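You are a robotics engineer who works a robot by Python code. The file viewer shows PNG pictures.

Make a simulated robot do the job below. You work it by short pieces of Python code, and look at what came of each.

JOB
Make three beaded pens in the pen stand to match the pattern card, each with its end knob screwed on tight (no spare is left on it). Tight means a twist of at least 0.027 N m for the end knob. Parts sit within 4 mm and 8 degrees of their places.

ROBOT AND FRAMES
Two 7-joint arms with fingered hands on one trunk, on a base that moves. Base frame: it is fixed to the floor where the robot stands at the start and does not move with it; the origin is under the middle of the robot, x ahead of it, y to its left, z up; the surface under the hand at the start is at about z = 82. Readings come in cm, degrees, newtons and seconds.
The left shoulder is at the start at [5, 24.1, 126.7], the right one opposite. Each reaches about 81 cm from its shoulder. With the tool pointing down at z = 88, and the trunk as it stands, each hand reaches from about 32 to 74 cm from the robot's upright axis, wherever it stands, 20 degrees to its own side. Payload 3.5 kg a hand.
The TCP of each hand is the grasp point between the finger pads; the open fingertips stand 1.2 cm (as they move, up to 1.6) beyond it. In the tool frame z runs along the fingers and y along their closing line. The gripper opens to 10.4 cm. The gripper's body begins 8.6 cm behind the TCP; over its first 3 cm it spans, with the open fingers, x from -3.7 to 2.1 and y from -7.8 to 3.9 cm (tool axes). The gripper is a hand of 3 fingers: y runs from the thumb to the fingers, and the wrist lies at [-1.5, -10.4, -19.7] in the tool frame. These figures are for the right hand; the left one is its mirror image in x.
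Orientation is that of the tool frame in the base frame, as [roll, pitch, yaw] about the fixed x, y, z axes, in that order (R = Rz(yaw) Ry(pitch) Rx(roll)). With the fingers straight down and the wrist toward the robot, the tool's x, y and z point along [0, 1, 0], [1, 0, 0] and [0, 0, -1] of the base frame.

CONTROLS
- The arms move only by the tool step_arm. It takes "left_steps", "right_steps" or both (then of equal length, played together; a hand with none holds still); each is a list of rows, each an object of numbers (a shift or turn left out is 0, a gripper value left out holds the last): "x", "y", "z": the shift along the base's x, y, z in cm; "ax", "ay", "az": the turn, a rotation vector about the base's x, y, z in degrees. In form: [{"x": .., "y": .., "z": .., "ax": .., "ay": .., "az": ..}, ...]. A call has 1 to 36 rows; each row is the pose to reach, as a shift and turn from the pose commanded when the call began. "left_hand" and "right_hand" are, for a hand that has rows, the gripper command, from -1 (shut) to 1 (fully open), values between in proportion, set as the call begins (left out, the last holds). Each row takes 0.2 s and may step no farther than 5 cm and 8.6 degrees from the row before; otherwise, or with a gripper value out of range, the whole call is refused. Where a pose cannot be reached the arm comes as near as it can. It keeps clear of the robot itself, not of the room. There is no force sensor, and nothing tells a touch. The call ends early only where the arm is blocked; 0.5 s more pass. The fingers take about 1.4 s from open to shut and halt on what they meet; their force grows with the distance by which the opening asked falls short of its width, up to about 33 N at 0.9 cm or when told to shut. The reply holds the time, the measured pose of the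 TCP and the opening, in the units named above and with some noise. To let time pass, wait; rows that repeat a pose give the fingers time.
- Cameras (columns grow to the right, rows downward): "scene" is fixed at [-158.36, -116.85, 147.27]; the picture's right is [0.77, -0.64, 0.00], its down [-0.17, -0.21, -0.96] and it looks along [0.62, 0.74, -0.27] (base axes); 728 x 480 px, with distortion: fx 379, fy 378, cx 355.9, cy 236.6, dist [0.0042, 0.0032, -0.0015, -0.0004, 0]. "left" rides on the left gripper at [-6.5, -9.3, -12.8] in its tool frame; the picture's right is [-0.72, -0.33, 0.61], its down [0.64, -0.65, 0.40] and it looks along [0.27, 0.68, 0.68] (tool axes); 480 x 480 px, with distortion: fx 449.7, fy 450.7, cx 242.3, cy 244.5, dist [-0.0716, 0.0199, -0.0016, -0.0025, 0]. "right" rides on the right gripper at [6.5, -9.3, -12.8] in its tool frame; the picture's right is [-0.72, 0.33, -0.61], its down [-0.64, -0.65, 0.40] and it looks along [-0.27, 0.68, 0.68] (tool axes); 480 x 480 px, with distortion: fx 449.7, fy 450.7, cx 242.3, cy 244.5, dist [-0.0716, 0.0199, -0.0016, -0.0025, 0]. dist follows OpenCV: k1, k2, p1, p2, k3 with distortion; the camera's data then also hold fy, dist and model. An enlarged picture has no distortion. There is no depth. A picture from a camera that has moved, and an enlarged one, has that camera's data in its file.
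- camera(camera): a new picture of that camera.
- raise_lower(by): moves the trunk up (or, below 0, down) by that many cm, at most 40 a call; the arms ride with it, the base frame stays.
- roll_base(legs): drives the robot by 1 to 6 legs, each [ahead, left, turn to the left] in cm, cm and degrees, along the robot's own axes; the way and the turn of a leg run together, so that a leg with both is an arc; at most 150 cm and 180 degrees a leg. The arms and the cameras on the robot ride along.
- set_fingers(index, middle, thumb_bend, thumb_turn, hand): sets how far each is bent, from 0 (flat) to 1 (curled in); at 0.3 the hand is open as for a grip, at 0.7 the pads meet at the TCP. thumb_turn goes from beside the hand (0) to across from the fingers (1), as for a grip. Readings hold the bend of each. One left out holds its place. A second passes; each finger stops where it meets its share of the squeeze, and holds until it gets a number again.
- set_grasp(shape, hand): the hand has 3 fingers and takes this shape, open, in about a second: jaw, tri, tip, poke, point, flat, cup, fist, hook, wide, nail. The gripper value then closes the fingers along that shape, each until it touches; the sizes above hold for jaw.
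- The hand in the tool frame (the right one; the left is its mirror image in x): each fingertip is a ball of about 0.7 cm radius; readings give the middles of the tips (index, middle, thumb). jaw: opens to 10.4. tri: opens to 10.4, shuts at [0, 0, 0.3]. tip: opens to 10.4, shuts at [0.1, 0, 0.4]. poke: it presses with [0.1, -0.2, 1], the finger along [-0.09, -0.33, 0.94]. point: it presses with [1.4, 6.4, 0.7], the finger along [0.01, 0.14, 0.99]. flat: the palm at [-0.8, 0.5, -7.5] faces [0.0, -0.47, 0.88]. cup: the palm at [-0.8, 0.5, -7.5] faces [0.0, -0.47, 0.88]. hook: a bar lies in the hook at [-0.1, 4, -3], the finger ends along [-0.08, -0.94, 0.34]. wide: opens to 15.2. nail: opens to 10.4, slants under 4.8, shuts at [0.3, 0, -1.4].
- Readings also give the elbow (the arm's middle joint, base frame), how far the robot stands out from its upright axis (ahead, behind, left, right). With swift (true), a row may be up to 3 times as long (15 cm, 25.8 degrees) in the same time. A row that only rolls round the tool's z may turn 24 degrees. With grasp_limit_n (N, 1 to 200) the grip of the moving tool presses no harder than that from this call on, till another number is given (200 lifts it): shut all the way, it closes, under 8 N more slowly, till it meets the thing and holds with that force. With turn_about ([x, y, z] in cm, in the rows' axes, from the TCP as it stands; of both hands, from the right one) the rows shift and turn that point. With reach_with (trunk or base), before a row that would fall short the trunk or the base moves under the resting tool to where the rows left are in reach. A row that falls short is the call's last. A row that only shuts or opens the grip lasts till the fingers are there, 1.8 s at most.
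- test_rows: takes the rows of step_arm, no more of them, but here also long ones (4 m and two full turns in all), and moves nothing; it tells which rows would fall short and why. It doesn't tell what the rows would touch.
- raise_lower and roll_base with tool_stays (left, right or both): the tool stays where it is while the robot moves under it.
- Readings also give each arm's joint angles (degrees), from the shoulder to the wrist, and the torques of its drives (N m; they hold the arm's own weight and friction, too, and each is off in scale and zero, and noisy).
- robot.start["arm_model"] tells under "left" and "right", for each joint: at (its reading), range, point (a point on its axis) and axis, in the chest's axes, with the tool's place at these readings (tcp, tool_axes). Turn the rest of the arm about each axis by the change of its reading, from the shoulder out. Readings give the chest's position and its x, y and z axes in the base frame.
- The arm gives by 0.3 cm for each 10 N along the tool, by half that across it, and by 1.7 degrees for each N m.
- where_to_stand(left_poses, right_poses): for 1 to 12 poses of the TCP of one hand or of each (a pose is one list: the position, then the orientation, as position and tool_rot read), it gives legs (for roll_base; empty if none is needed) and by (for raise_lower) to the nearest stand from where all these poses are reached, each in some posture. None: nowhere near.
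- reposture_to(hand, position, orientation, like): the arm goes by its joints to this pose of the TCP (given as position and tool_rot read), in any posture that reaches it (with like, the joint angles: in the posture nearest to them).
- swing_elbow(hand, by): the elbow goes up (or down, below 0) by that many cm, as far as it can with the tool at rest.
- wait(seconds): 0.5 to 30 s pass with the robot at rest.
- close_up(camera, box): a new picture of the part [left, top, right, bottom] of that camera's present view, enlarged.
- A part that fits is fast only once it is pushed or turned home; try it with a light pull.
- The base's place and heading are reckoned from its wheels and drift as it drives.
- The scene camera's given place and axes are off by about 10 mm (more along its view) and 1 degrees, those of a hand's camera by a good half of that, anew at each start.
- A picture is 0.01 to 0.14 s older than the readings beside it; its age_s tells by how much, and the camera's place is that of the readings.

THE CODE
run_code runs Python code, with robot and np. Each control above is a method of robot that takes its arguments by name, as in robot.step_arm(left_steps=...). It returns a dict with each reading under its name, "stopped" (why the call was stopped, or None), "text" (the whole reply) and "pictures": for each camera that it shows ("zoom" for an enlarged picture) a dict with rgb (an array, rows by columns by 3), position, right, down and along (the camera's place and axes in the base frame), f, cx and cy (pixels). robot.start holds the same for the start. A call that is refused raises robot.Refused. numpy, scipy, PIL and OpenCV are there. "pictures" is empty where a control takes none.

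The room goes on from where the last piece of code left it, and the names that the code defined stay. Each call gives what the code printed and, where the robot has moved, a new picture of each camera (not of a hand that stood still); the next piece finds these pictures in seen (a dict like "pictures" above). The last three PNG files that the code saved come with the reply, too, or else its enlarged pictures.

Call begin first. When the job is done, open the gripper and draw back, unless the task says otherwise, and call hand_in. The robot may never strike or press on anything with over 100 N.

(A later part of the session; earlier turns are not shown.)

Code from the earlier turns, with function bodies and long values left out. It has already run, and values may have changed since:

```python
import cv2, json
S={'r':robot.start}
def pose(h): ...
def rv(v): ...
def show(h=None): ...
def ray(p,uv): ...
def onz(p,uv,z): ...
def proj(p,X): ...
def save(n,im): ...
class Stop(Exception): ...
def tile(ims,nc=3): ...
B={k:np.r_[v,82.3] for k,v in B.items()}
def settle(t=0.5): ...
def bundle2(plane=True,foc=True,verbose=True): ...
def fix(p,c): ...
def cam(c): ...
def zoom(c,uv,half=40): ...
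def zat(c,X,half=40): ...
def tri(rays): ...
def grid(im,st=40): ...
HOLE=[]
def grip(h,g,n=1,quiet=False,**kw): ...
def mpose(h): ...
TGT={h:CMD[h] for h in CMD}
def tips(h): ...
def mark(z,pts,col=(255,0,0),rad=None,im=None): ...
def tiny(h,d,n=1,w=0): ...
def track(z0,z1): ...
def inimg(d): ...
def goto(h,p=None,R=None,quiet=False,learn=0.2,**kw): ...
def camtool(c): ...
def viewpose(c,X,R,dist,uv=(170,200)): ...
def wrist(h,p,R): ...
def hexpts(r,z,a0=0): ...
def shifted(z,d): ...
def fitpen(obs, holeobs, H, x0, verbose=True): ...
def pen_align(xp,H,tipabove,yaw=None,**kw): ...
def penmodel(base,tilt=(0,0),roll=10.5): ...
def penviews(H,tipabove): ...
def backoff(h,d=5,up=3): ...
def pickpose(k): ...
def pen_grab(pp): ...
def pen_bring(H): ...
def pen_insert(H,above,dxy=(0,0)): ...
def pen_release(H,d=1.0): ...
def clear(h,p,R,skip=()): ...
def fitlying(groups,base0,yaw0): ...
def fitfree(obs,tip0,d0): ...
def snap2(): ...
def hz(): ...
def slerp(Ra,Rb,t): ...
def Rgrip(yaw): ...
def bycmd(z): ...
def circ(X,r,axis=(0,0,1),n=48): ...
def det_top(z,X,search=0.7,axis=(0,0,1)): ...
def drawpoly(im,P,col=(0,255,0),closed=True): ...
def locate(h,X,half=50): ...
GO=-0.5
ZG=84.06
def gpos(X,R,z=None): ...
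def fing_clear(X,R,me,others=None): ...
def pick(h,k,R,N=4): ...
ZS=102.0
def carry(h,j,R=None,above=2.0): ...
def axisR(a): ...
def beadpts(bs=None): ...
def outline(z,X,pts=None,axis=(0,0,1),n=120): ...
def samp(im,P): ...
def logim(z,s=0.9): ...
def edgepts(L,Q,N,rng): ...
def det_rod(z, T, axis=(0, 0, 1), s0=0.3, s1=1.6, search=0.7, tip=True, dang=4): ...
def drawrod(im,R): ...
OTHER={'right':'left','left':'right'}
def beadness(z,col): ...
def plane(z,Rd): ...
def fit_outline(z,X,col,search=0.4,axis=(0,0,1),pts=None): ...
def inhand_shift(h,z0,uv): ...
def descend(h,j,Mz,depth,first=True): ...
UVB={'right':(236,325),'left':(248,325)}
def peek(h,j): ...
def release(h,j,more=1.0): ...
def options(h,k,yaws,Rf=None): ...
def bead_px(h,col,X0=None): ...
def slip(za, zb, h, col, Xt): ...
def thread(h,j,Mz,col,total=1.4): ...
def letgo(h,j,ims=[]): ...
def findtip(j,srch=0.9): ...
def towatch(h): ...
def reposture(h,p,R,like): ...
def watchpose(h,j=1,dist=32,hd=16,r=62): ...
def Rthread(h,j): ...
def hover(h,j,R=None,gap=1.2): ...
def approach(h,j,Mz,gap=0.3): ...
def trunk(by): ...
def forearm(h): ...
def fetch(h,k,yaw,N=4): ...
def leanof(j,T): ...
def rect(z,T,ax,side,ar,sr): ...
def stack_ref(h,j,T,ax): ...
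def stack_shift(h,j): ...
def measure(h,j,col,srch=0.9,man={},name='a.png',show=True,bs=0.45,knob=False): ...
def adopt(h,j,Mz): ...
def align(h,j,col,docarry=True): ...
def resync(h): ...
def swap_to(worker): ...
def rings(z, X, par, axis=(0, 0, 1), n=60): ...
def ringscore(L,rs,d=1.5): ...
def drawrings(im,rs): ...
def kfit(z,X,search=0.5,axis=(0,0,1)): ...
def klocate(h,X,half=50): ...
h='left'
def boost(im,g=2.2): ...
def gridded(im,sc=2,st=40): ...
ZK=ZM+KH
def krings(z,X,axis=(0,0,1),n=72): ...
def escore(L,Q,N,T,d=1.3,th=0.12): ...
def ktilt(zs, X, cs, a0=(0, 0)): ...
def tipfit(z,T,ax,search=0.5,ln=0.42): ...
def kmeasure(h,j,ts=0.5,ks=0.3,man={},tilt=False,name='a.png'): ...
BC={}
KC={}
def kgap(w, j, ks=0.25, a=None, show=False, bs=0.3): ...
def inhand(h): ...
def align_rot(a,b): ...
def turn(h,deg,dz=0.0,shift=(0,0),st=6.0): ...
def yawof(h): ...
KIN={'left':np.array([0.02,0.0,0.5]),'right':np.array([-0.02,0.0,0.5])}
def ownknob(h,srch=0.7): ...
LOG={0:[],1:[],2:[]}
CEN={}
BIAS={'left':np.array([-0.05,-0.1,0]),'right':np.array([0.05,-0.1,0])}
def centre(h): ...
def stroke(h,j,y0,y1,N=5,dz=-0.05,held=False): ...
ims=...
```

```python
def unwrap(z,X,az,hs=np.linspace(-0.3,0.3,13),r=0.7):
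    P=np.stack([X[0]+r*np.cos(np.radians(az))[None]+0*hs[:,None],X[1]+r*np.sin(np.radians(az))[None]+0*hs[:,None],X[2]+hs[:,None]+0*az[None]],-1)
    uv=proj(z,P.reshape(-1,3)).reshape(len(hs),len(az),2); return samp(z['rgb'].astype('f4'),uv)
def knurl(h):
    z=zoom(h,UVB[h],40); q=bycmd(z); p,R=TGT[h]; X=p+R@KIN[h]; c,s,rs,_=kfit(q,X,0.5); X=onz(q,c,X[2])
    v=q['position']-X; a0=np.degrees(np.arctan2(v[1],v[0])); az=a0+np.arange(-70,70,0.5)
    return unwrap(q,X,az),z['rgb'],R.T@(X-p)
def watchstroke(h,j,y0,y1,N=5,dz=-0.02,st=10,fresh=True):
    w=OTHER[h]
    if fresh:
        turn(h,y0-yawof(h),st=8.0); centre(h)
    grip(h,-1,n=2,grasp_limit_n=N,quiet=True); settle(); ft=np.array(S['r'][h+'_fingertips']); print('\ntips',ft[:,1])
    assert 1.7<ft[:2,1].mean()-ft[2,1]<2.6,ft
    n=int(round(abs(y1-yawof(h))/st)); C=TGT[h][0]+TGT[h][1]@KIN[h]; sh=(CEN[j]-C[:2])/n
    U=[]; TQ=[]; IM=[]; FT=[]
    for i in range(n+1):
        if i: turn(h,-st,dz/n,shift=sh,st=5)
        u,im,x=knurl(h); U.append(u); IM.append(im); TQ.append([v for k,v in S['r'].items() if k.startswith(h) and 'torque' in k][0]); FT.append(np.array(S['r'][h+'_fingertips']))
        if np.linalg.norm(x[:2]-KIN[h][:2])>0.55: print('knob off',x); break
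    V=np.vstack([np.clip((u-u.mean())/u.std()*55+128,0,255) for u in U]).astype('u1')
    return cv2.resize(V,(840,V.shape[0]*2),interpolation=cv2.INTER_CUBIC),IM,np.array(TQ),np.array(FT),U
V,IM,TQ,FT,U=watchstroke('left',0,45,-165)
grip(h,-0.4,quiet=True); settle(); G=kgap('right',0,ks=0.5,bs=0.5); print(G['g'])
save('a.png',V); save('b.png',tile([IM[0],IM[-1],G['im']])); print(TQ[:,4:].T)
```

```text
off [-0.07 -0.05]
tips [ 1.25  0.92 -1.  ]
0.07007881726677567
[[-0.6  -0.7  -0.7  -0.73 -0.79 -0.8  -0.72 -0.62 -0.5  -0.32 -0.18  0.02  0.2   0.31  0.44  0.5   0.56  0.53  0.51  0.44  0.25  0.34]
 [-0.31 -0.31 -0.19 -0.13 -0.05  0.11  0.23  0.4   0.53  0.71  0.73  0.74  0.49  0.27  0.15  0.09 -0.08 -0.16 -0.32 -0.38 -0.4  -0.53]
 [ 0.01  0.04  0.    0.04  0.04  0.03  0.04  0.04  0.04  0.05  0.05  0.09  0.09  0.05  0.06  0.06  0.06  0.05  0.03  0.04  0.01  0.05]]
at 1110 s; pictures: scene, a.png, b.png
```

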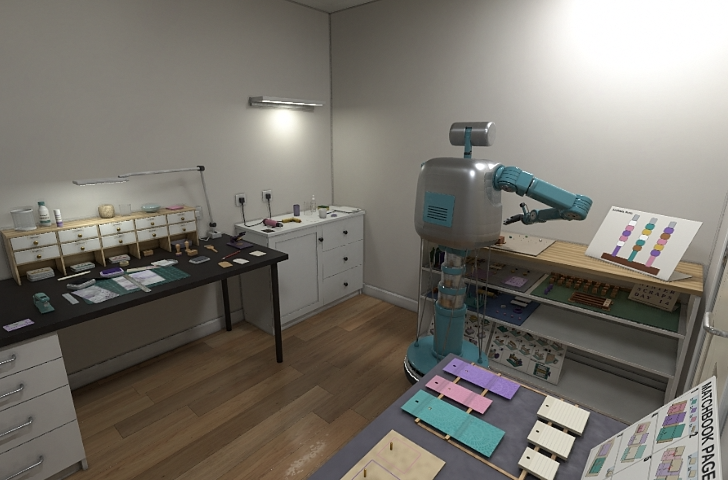

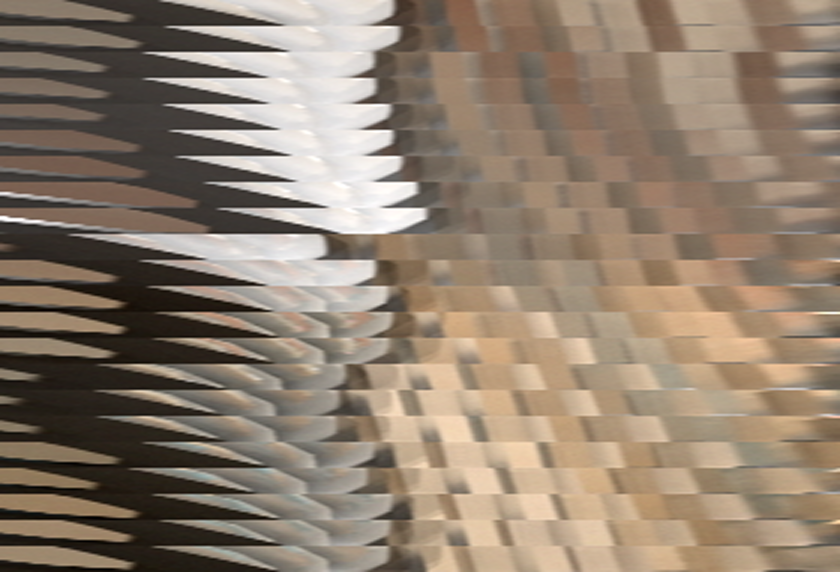

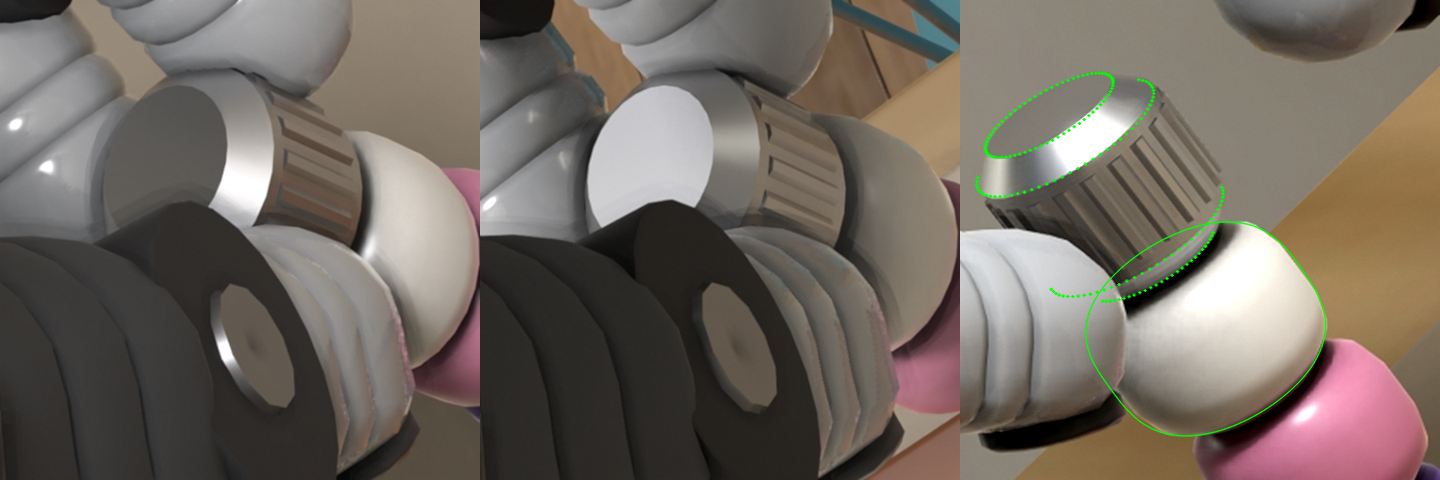

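```python
print(G['B'],G['K'])
V,IM,TQ,FT,U=watchstroke('left',0,0,-64,N=12,dz=0,st=4)
save('a.png',V); save('b.png',tile([IM[0],IM[-1],zat('right',np.r_[CEN[0],92],75)['rgb']])); print(TQ[:,4:].T); print(FT[[0,-1]])
```

```text
[42.8  16.88 96.64] [42.79 16.9  97.96]
  off [ 0.23 -0.25]  off [ 0.1  -0.09]
tips [ 0.58  1.12 -1.05]
[[-0.7  -0.67 -0.67 -0.66 -0.63 -0.68 -0.65 -0.68 -0.55 -0.6  -0.54 -0.47 -0.41 -0.35 -0.21 -0.12 -0.12]
 [ 0.05  0.1   0.05  0.06  0.06  0.04  0.1   0.13  0.13  0.26  0.3   0.31  0.39  0.54  0.61  0.62  0.63]
 [ 0.03  0.05  0.01  0.01 -0.03 -0.06 -0.04 -0.04 -0.06 -0.05 -0.06 -0.07 -0.04 -0.02  0.04  0.02  0.05]]
[[[-0.89  0.58  0.42]
  [ 1.05  1.12  0.34]
  [-0.03 -1.05  0.32]]

 [[-0.77  0.65  0.47]
  [ 0.87  1.14  0.46]
  [ 0.02 -0.94  0.3 ]]]
at 1138 s; pictures: scene, left, a.png, b.png
```

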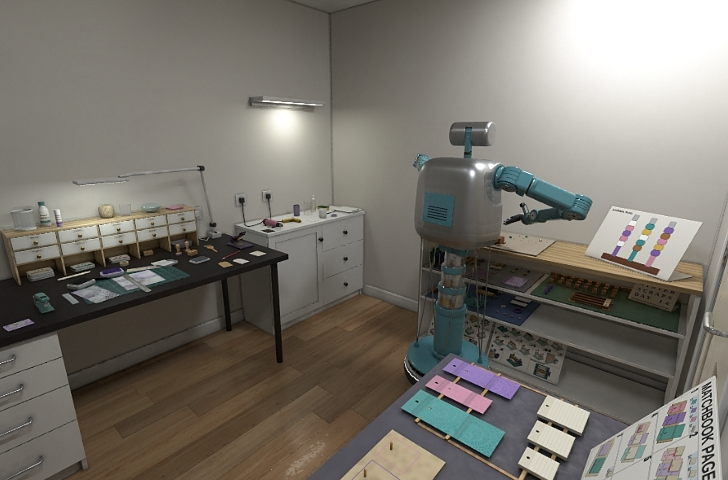

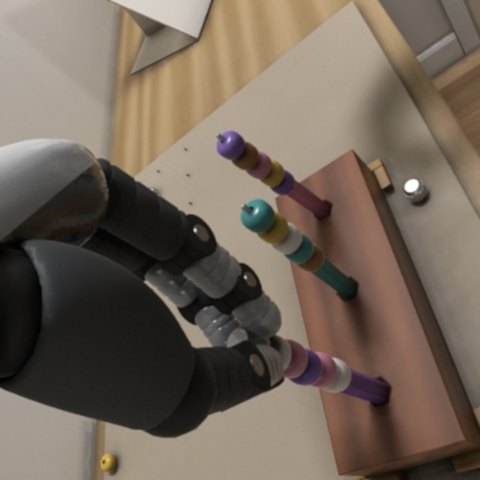

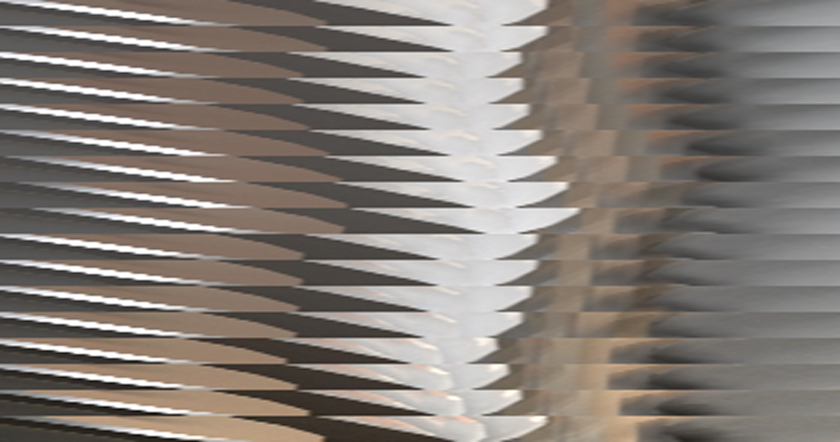

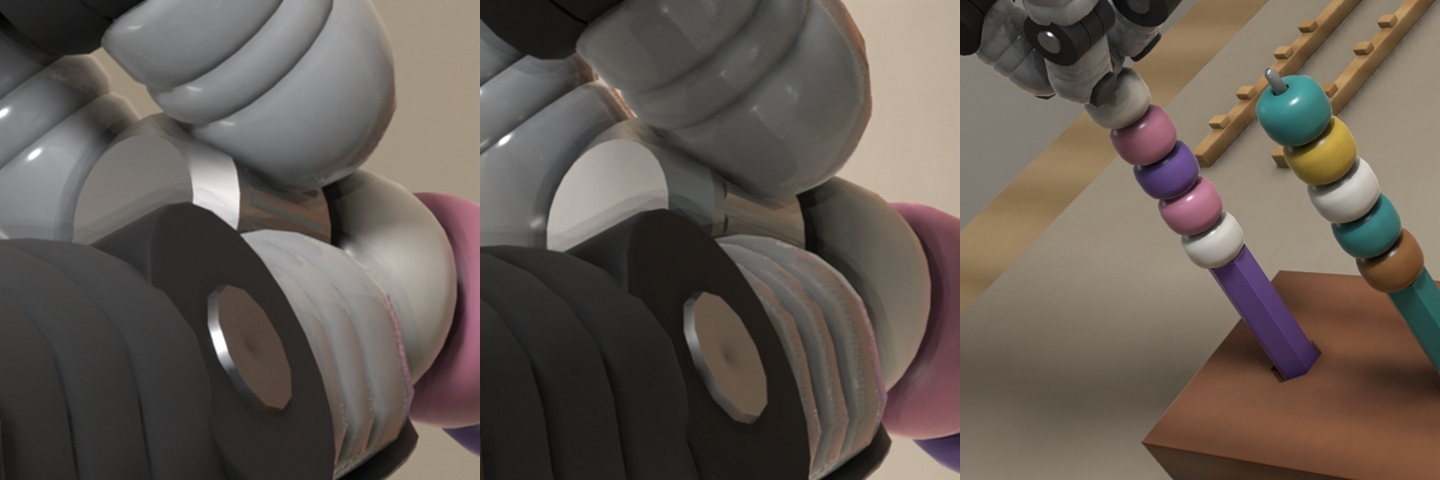

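```python
a=zat('right',np.r_[HOLE[0][:2],88.0],22)['rgb']
grip(h,-0.4,quiet=True); settle()
turn(h,10-yawof(h),st=8)
G=kgap('right',0,ks=0.6,bs=0.6); print(G['g'],G['B'],G['K'])
b=zat('right',np.r_[HOLE[0][:2],88.0],22)['rgb']; c=zat('left',np.r_[HOLE[0][:2],88.0],35)['rgb']; d=zat('left',np.r_[HOLE[1][:2],88.0],35)['rgb']; e=zat('right',np.r_[HOLE[1][:2],88.0],22)['rgb']
save('a.png',tile([boost(i,1.8) for i in (a,b,c,e,d)]+[G['im']]))
```

```text
-0.10967124447886079 [43.25 16.52 96.73] [43.21 16.56 97.87]
at 1143 s; pictures: scene, left, a.png
```

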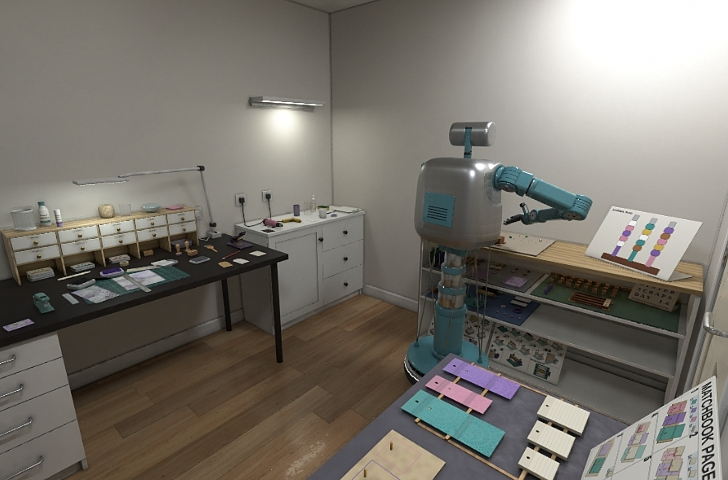

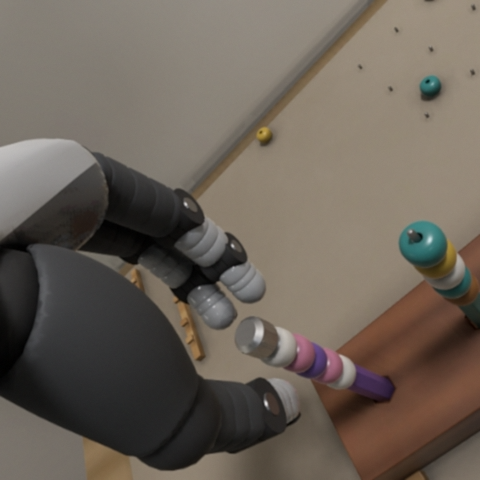

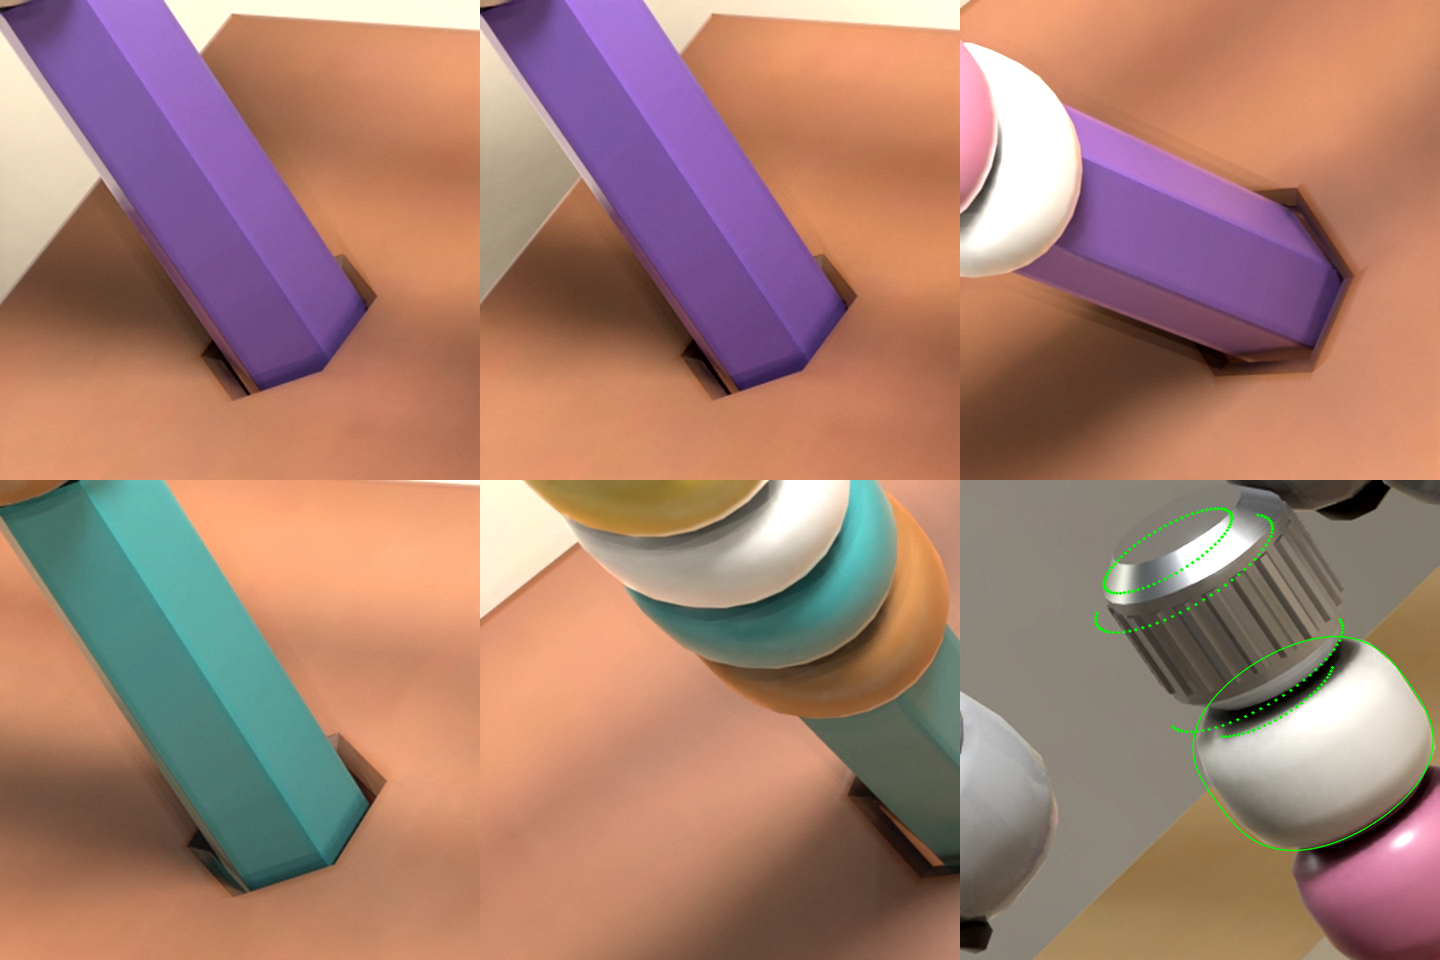

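```python
def wknurl(w,j,ks=0.25):
    z=zat(w,KC[j],16); c,s,rs,_=kfit(z,KC[j],ks); n=z['along'].copy(); n[2]=0; n/=np.linalg.norm(n); o,d=ray(z,c); X=o+d*((KC[j]-o)@n)/(d@n)
    if s>0.3: KC[j]=X
    v=z['position']-X; az=np.degrees(np.arctan2(v[1],v[0]))+np.arange(-70,70,0.5)
    return unwrap(z,X,az),drawrings(z['rgb'],rs),s
def strip(U): 
    V=np.vstack([np.clip((u-u.mean())/u.std()*55+128,0,255) for u in U]).astype('u1'); return cv2.resize(V,(700,V.shape[0]*3),interpolation=cv2.INTER_CUBIC)
def tighten(h,j,N,n=10,st=4):
    w=OTHER[h]; centre(h)
    for it in range(3):
        grip(h,-1,n=2,grasp_limit_n=4,quiet=True); settle(); ft=np.mean([settle()[h+'_fingertips'] for _ in range(2)],0); e=ft[1,1]-ft[0,1]; print('\ntips',ft[:,1])
        if abs(e)<0.25 or it==2: break
        grip(h,-0.4,quiet=True); goto(h,TGT[h][0]+TGT[h][1]@[0.45*e*np.sign(ft[1,0]),0,0],step=0.1,quiet=True,learn=0); settle()
    grip(h,-1,n=3,grasp_limit_n=N,quiet=True); settle()
    U=[];W=[];TQ=[];IM=[]
    for i in range(n+1):
        if i: turn(h,-st,0,st=4)
        u,im,x=knurl(h); U.append(u); u,imw,s=wknurl(w,j,0.5 if i==0 else 0.2); W.append(u); IM.append((im,imw)); TQ.append([v for k,v in S['r'].items() if k.startswith(h) and 'torque' in k][0])
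    print(np.array(TQ)[:,4:].T,S['r'][h+'_fingertips'])
    save('a.png',np.hstack([strip(U),strip(W)])); save('b.png',tile([cv2.resize(i,(360,360)) for i in IM[0]+IM[-1]],4))
    return U,W
KC[0]=np.array([43.3,16.5,98.02]); BC[0]=KC[0]-[0,0,1.32]
U,W=tighten('left',0,12)
```

```text
off [-0.19  0.31]  off [0.14 0.1 ]  off [-0.08  0.02]
tips [ 1.14  1.1  -0.95]
[[-0.78 -0.71 -0.78 -0.81 -0.82 -0.84 -0.85 -0.8  -0.8  -0.68 -0.62]
 [-0.07 -0.02  0.06  0.06  0.12  0.16  0.24  0.33  0.55  0.59  0.62]
 [ 0.01  0.    0.03  0.02  0.02 -0.01  0.   -0.02 -0.02  0.02  0.05]] [[-0.86, 1.18, 0.4], [0.77, 0.76, 0.22], [0.03, -0.99, 0.29]]
at 1160 s; pictures: scene, left, a.png, b.png
```

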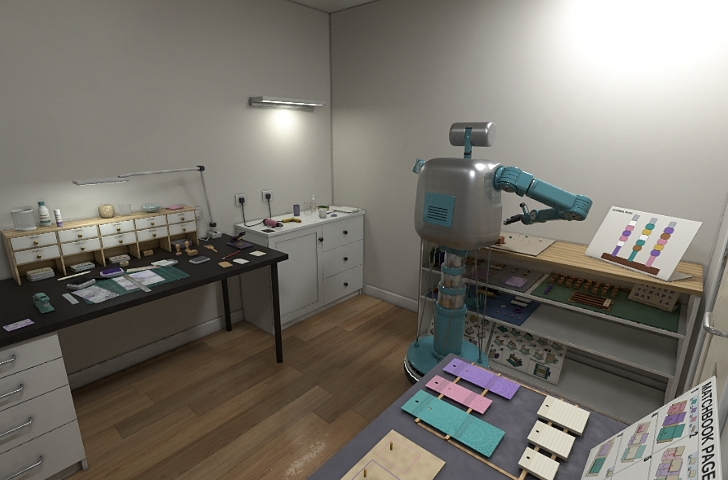

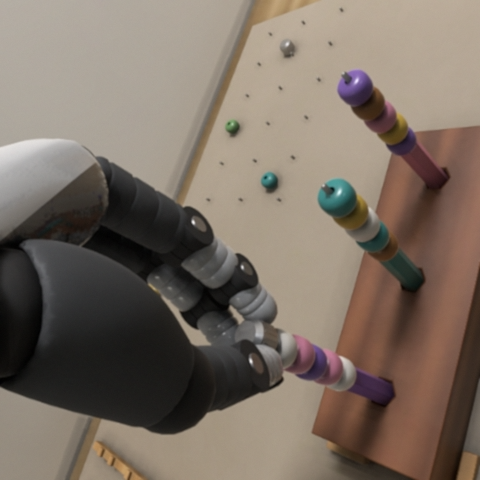

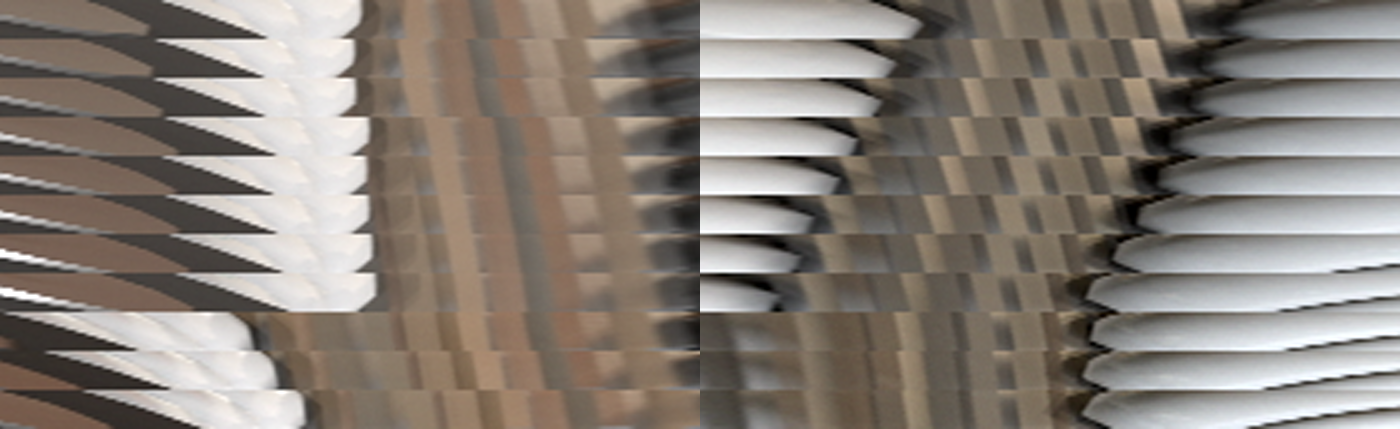

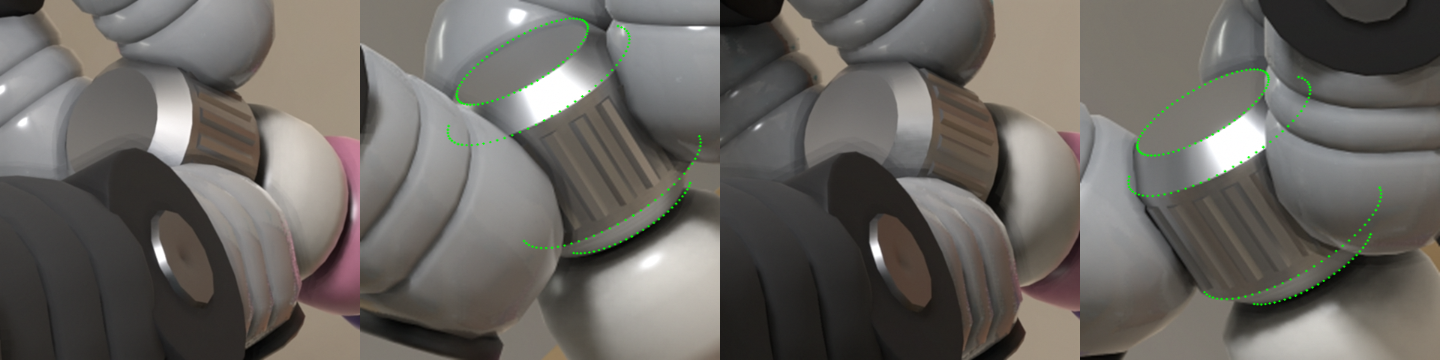

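```python
b2=zat('right',np.r_[HOLE[0][:2],88.0],22)['rgb']
grip(h,-0.4,quiet=True); settle()
b3=zat('right',np.r_[HOLE[0][:2],88.0],22)['rgb']
u,imw,s=wknurl('right',0,0.6)
save('a.png',tile([boost(i,1.8) for i in (b,b2,b3)])); save('b.png',np.hstack([cv2.resize(strip([W[-1],u]),(700,480)),imw]))
```

```text
at 1162 s; pictures: scene, left, a.png, b.png
```

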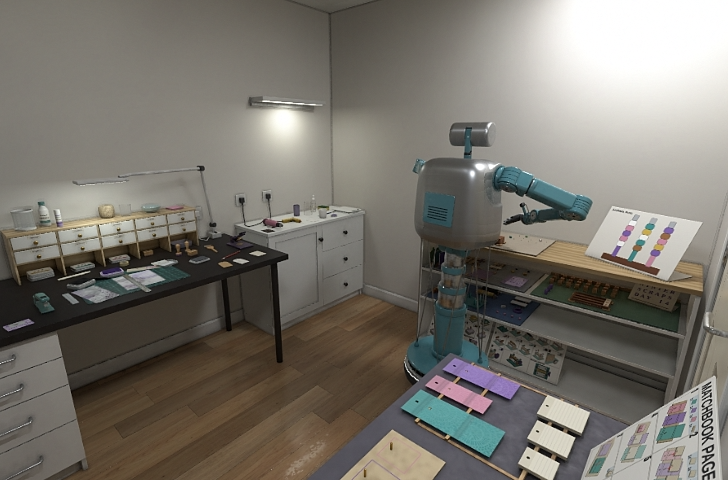

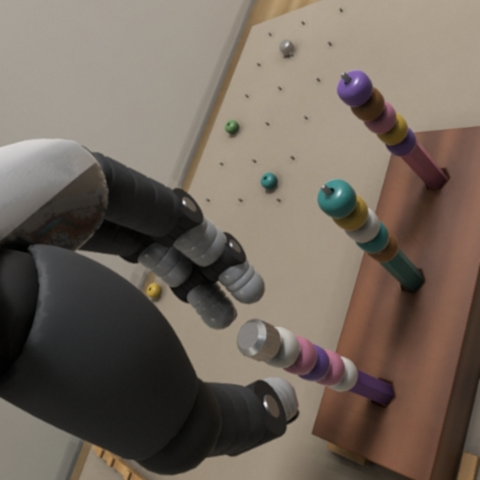

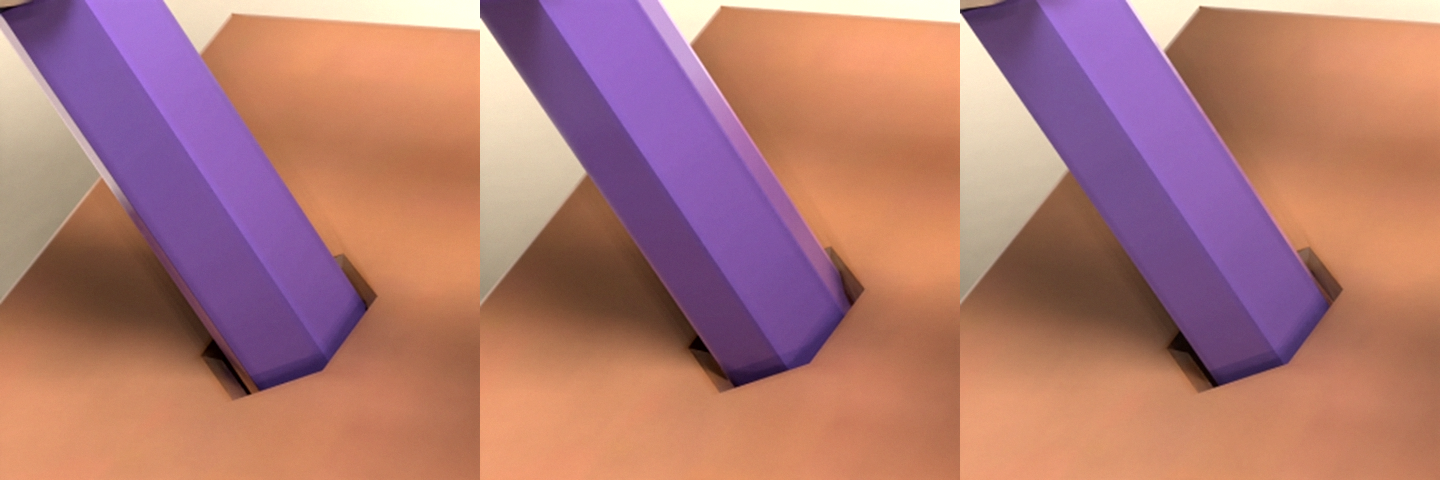

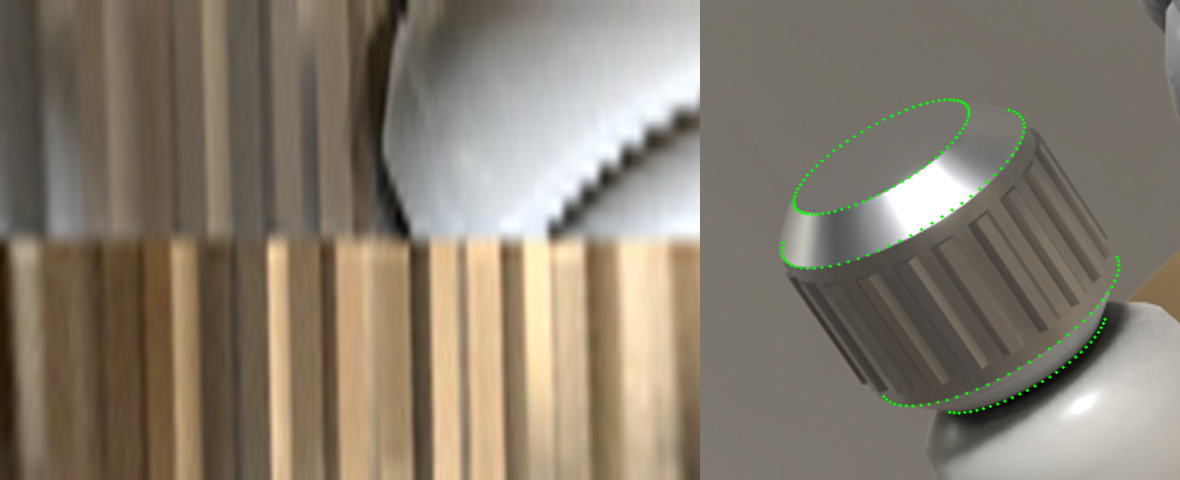

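```python
def axes_now(h,r):
    m=robot.start['arm_model'][h]; q=np.array(r[h+'_joint angles'])-np.array(m['at']); A=np.array(m['axis'],float); Rr=np.eye(3); out=[]
    for a,d in zip(A,q):
        a2=Rr@a/np.linalg.norm(a); out.append(a2); Rr=rv(a2*d)@Rr
    C=np.array(r['chest axes']).T
    return (C@np.array(out).T).T
def twist(h,n=3):
    # moment of the wrist drives about the line wrist -> knob (a force at the knob adds nothing to it), as a twist about the tool's z
    v=[]
    for i in range(n):
        r=settle(); T=np.array([x for k,x in r.items() if k.startswith(h) and 'torque' in k][0]); A=axes_now(h,r)
        M=np.linalg.solve(A[4:],T[4:]); p,R=TGT[h]; d=p+R@KIN[h]-wrist(h,p,R); d/=np.linalg.norm(d); v.append((M@d)/(R[:,2]@d))
    return float(np.mean(v))
def penprof(w,j):
    X=np.r_[(CEN[j]+HOLE[j][:2]-[0.12,0])/2,89.3]; z=zat(w,X,22); v=z['position']-X; side=np.cross([0,0,1],v); side/=np.linalg.norm(side)
    s=np.arange(-1.0,1.0,0.004); hs=np.linspace(0.8,-0.8,13); P=X+s[None,:,None]*side+hs[:,None,None]*np.array([0,0,1.])
    return samp(z['rgb'].astype('f4'),proj(z,P.reshape(-1,3)).reshape(13,-1,2))
def gauge(h,j,N,y0,n=10,st=4):
    w=OTHER[h]; turn(h,y0+6-yawof(h),st=8); turn(h,-6,st=3)
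    if N:
        centre(h); grip(h,-1,n=3,grasp_limit_n=N,quiet=True); settle(); print('\ntips',np.array(S['r'][h+'_fingertips'])[:,1])
    T=[];P=[];W=[]
    for i in range(n+1):
        if i: turn(h,-st,0,st=4)
        T.append(twist(h))
        if N: P.append(penprof(w,j)); W.append(wknurl(w,j,0.5 if i==0 else 0.2)[0])
    if N:
        print('tips',np.array(S['r'][h+'_fingertips'])[:,1]); grip(h,-0.4,quiet=True); settle(); P.append(penprof(w,j)); W.append(wknurl(w,j,0.5)[0])
        save('a.png',np.hstack([strip(P),strip(W)]))
    print(N,np.round(np.array(T)*1000)); return np.array(T)
T0=gauge('left',0,0,10)
T8=gauge('left',0,8,10)
print('twist, mN m',np.round((T8-T0)*1000))
```

```text
0 [48. 39. 64. 65. 54. 39. 56. 49. 38. 30. 28.]
  off [-0.24 -0.13]  off [-0.09  0.04]
tips [ 0.99  0.78 -1.19]
tips [ 0.97  0.76 -1.32]
8 [ 57.  70.  98.  95. 110. 125.  99.  76.  70.  64.  67.]
twist, mN m [ 9. 31. 34. 30. 56. 86. 43. 27. 32. 33. 39.]
at 1230 s; pictures: scene, a.png
```

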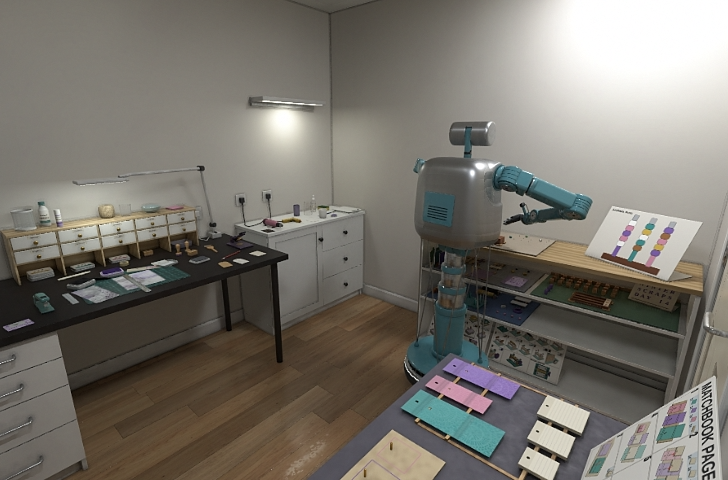

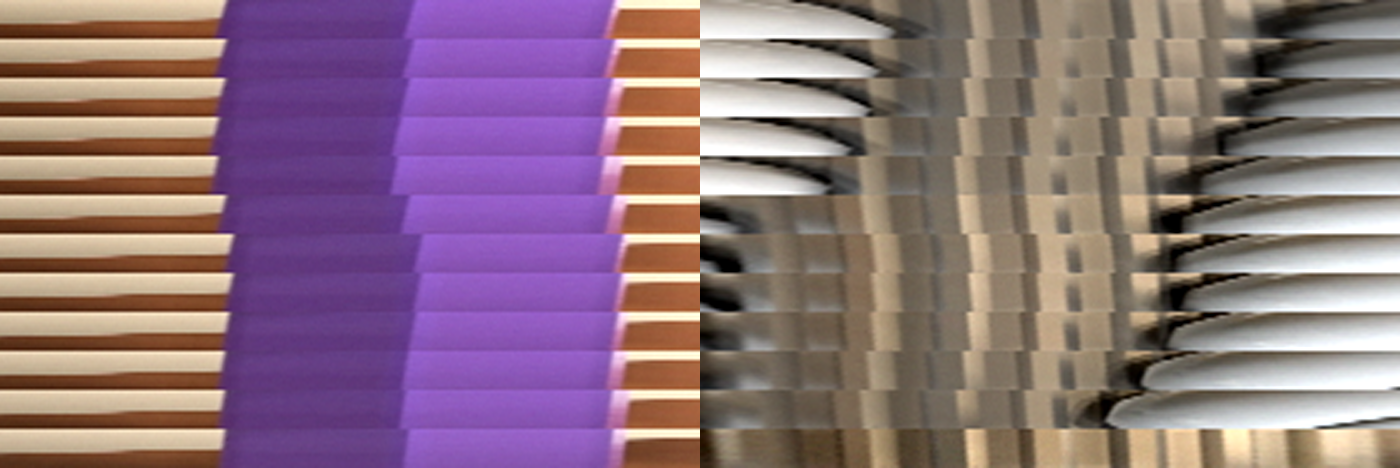

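```python
goto(h,np.r_[TGT[h][0][:2],ZS+0.5],step=1.2,quiet=True); goto(h,None,Rgrip(-20),quiet=True); settle()
BC[0]=KC[0]-[0,0,1.32]; G=kgap('right',0,ks=0.3,bs=0.3); print(G['g'],G['B'],G['K'])
z=zat('right',np.r_[HOLE[1][:2],93],130)
save('a.png',tile([G['im'],z['rgb']],2))
swap_to('right'); h='right'
options('right','n1',[80,90,100,110,120])
```

```text
0.04787837840068221 [43.37 16.45 96.61] [43.34 16.47 97.91]
left [36.26, 25.52, 99.84] [-179.8, 61.8, 74.0] gap 0.57 q [28.1, 82.6, -56.8, 106.2, 163.9, -36.7, -37.2]
right [51.91, -9.85, 103.9] [177.1, -0.2, 119.8] gap 0.56 q [126.4, 25.2, -141.1, 108.2, 57.1, -24.2, 78.2]
n1 80 {'rod': (2.0, 6.0, 2.0), 'stand': (0.4, 10.0), 'wall': (35.6, 6.0)} (19.43, 20.54) every row is in reach
n1 90 {'rod': (2.0, 6.0, 2.0), 'stand': (0.9, 10.0), 'wall': (33.8, 2.0)} (19.76, 20.99) every row is in reach
n1 100 {'rod': (2.0, 6.0, 2.0), 'stand': (1.3, 10.0), 'wall': (31.8, 2.0)} (20.06, 21.25) every row is in reach
n1 110 {'rod': (2.0, 5.0, 2.0), 'stand': (0.9, 8.0), 'wall': (29.9, 2.0)} (20.31, 21.5) every row is in reach
n1 120 {'rod': (1.4, 5.0, 2.0), 'stand': (0.3, 8.0), 'wall': (28.0, 2.0)} (20.33, 21.08) every row is in reach
at 1242 s; pictures: scene, right, left, a.png
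```

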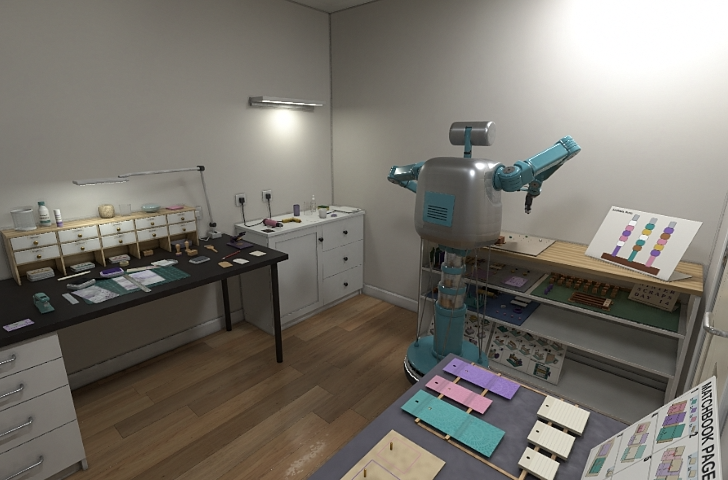

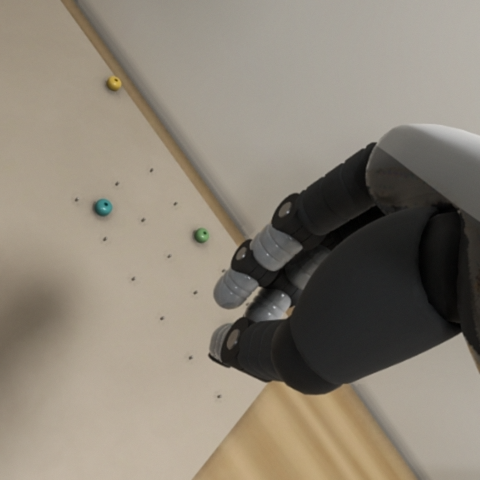

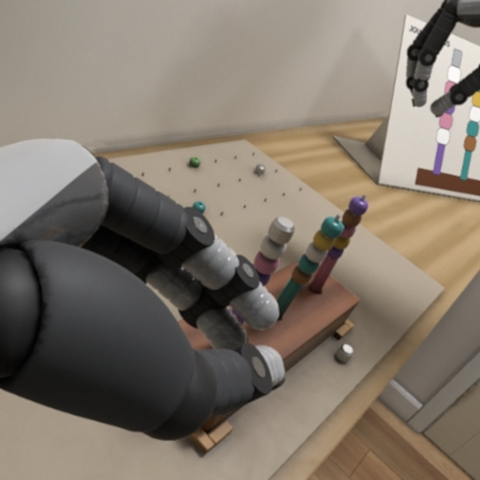

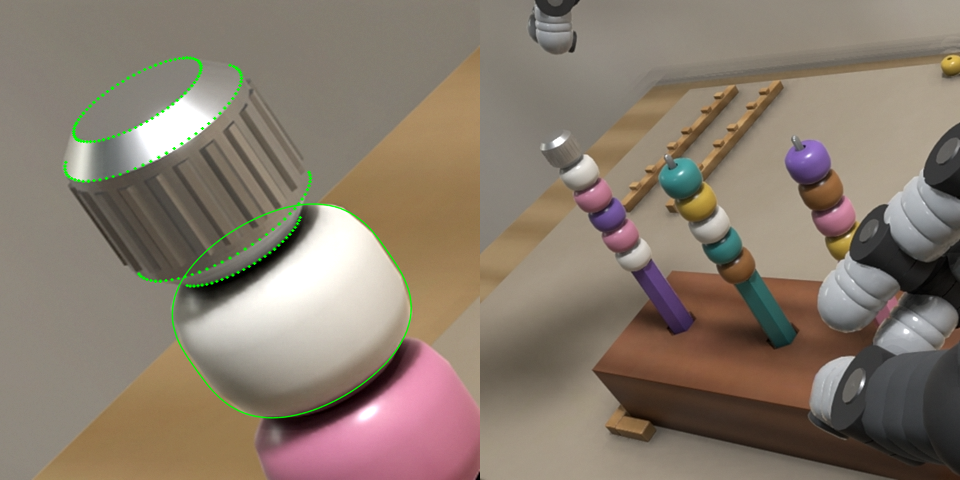

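```python
def kdown(h,k,R,dzs=(12,7,2.6)):
    X=B[k]; p=TGT[h][0]
    goto(h,np.r_[gpos(X,R)[:2],ZS+0.5],R)
    grip(h,GO,quiet=True)
    for dz in dzs:
        goto(h,gpos(X,R)+[0,0,dz],step=2.5,quiet=True); f=forearm(h); print(f,clear(h,*pose(h)),S['r'][h+'_elbow'])
        if f<3: raise Stop()
    settle(); X,s,im=klocate(h,X); B[k]=X
    save('a.png',tile([im,zat(OTHER[h],X+[0,0,1.5],50)['rgb']],2)); show()
R=Rgrip(100); kdown('right','n1',R)
```

```text
right at [ 39.75   2.67 102.7 ] e [-0.07  0.17  0.2 ] [-0.05  0.3  -0.  ] off [-0.19 -0.03  0.03] gap 0.56 q [100.7, 23.2, -109.2, 99.5, 119.4, -38.4, -40.7]
15.4 {'rod': (4.4, 6.0, 2.0), 'stand': (9.1, 11.0), 'wall': (32.0, 2.0), 'mat': (17.9, 7.0)} [33.98, -32.65, 126.26]
11.9 {'rod': (2.0, 6.0, 2.0), 'stand': (4.4, 11.0), 'wall': (32.0, 2.0), 'mat': (12.9, 7.0)} [33.85, -31.85, 122.91]
9.5 {'rod': (2.1, 6.0, 2.0), 'stand': (1.6, 11.0), 'wall': (31.9, 2.0), 'mat': (8.6, 7.0)} [33.06, -30.96, 119.33]
locate [40.07  2.69 83.62] [40.14  2.41 83.62] score 0.72 0.75
left [36.29, 25.48, 99.86] [-179.8, 62.0, 73.9] gap 0.57 q [27.9, 82.0, -57.0, 105.6, 163.7, -36.8, -37.5]
right [39.74, 2.53, 86.69] [177.1, 0.1, -169.8] gap 2.52 q [80.3, 18.2, -112.9, 84.7, 113.4, -30.5, -53.8]
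at 1248 s; pictures: scene, right, a.png
```

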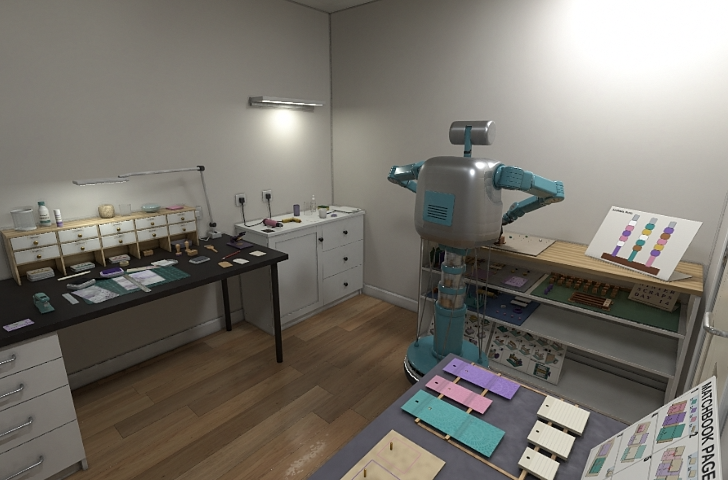

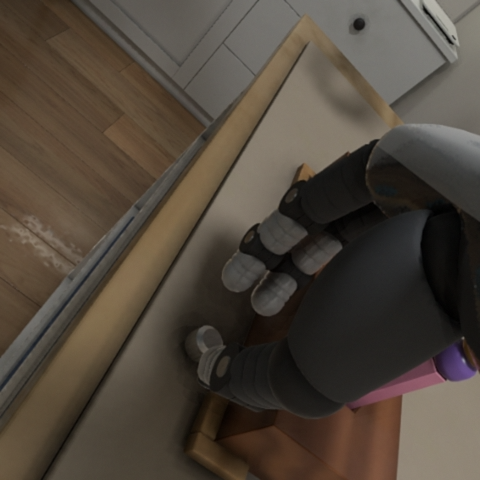

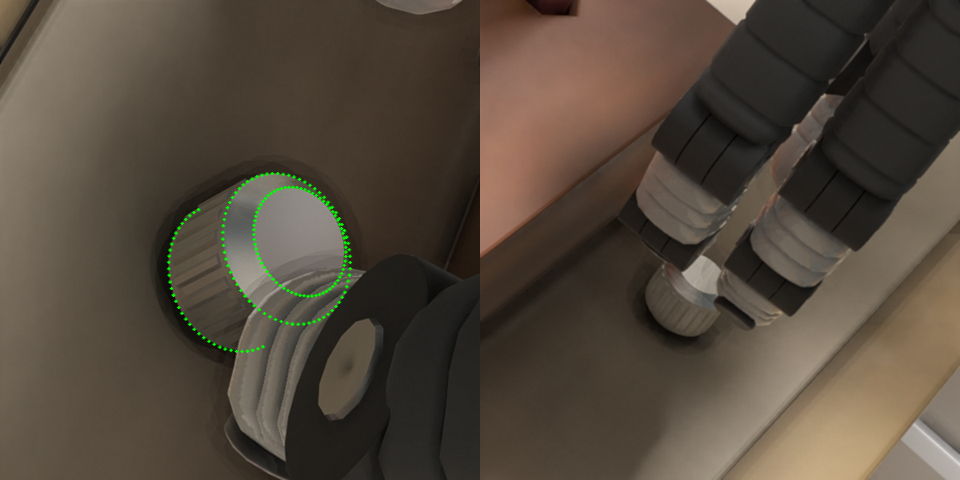

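```python
X=B['n1']; p=gpos(X,R)
goto(h,p+[0,0,1.2],step=1); goto(h,p+[0,0,0.1],step=0.3); settle()
X,s,im=klocate(h,X,60); print(R.T@(np.r_[X[:2],ZK]-TGT[h][0]), pose(h)[0]-TGT[h][0])
zw=zat('left',X+[0,0,1.5],50)
save('a.png',tile([im,zw['rgb']],2))
```

```text
right at [40.17  2.79 85.1 ] e [ 0.09  0.12 -0.16] [-0.1  -0.02  0.3 ] off [-0.23  0.02 -0.06] gap 2.52 q [78.4, 16.8, -113.1, 81.0, 115.6, -30.4, -57.5]
right at [40.11  2.57 84.19] e [ 0.03 -0.1   0.03] [-0.06 -0.21 -0.3 ] off [-0.22  0.   -0.05] gap 2.6 q [77.1, 16.6, -112.9, 79.9, 115.1, -29.9, -57.9]
locate [39.93  2.77 83.62] [39.91  2.73 83.62] score 0.94 0.61
[0.14 0.09 0.55] [ 0.04 -0.1   0.02]
at 1251 s; pictures: scene, right, a.png
```

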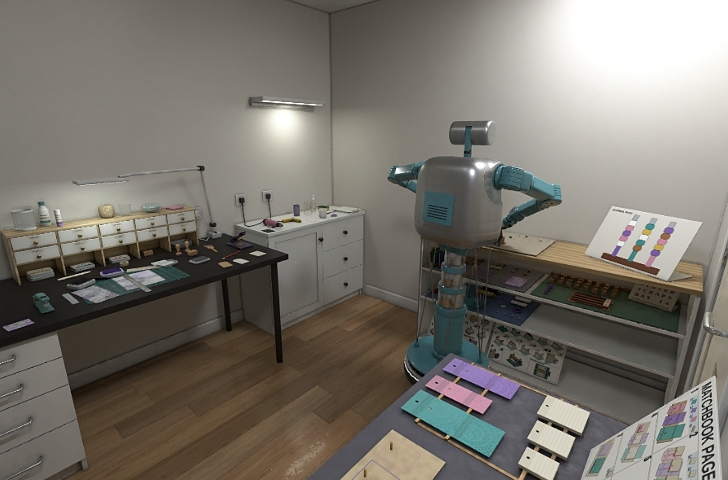

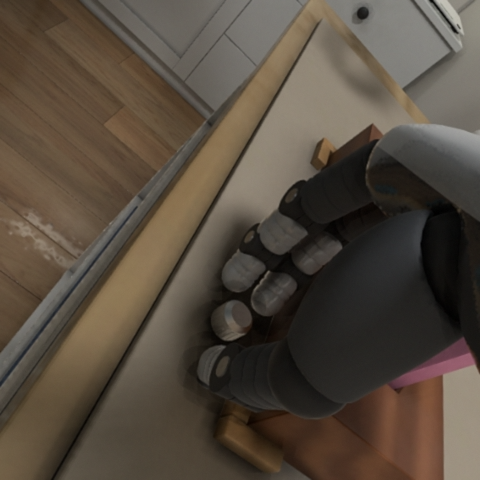

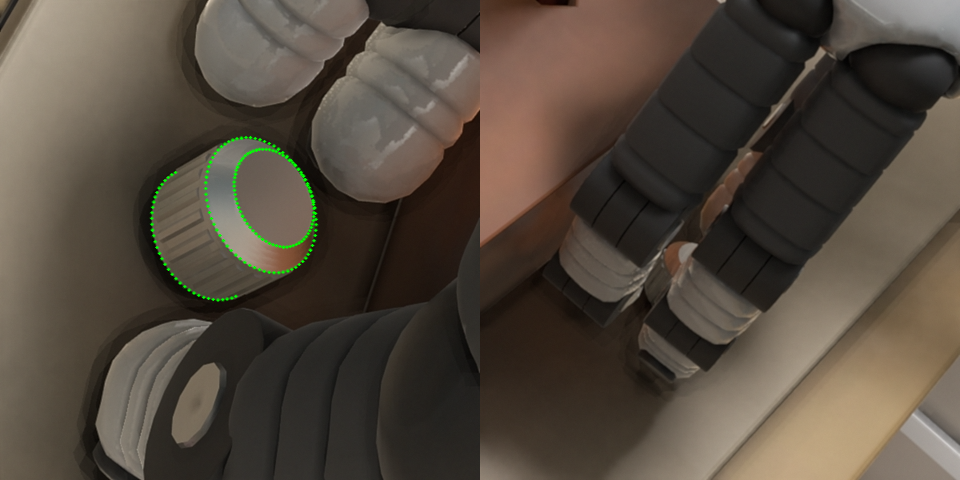

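```python
def kclose(h,X,R,d):
    p=TGT[h][0]+R@d; p[2]=ZG
    goto(h,p+[0,0,0.5],step=0.3,quiet=True,learn=0); goto(h,p,step=0.15,learn=0); settle()
    X2,s,im=klocate(h,X,60); print(R.T@(np.r_[X2[:2],ZK]-TGT[h][0]))
    grip(h,-1,n=2,grasp_limit_n=5); settle()
    b=zoom(h,UVB[h],50)['rgb']
    goto(h,p+[0,0,2.4],step=0.6,quiet=True); settle()
    c=zoom(h,UVB[h],50)['rgb']; print(S['r'][h+'_fingertips'])
    zw=zat(OTHER[h],X+[0,0,2.0],30)
    save('a.png',tile([cv2.resize(i,(360,360)) for i in (im,b,c,zw['rgb'])],4))
kclose('right',X,R,np.array([0.09,0.13,0]))
```

```text
right at [39.93  2.75 84.27] e [-0.04 -0.03  0.21] [-0.06 -0.21 -0.3 ] off [-0.22  0.   -0.05] gap 2.63 q [77.0, 16.5, -113.0, 80.1, 114.6, -29.8, -57.4]
locate [39.95  2.69 83.62] [40.03  2.5  83.62] score 0.91 0.65
[ 0.02 -0.16  0.43]
right -1 gap 0.15 [[0.9, 0.4, 0.44], [-0.94, 0.72, 0.35], [0.03, -1.64, 0.47]] [0.71, 0.7, 0.68, 1.0]
[[0.91, 0.49, 0.4], [-0.94, 0.72, 0.35], [0.06, -1.5, 0.38]]
at 1257 s; pictures: scene, right, a.png
```

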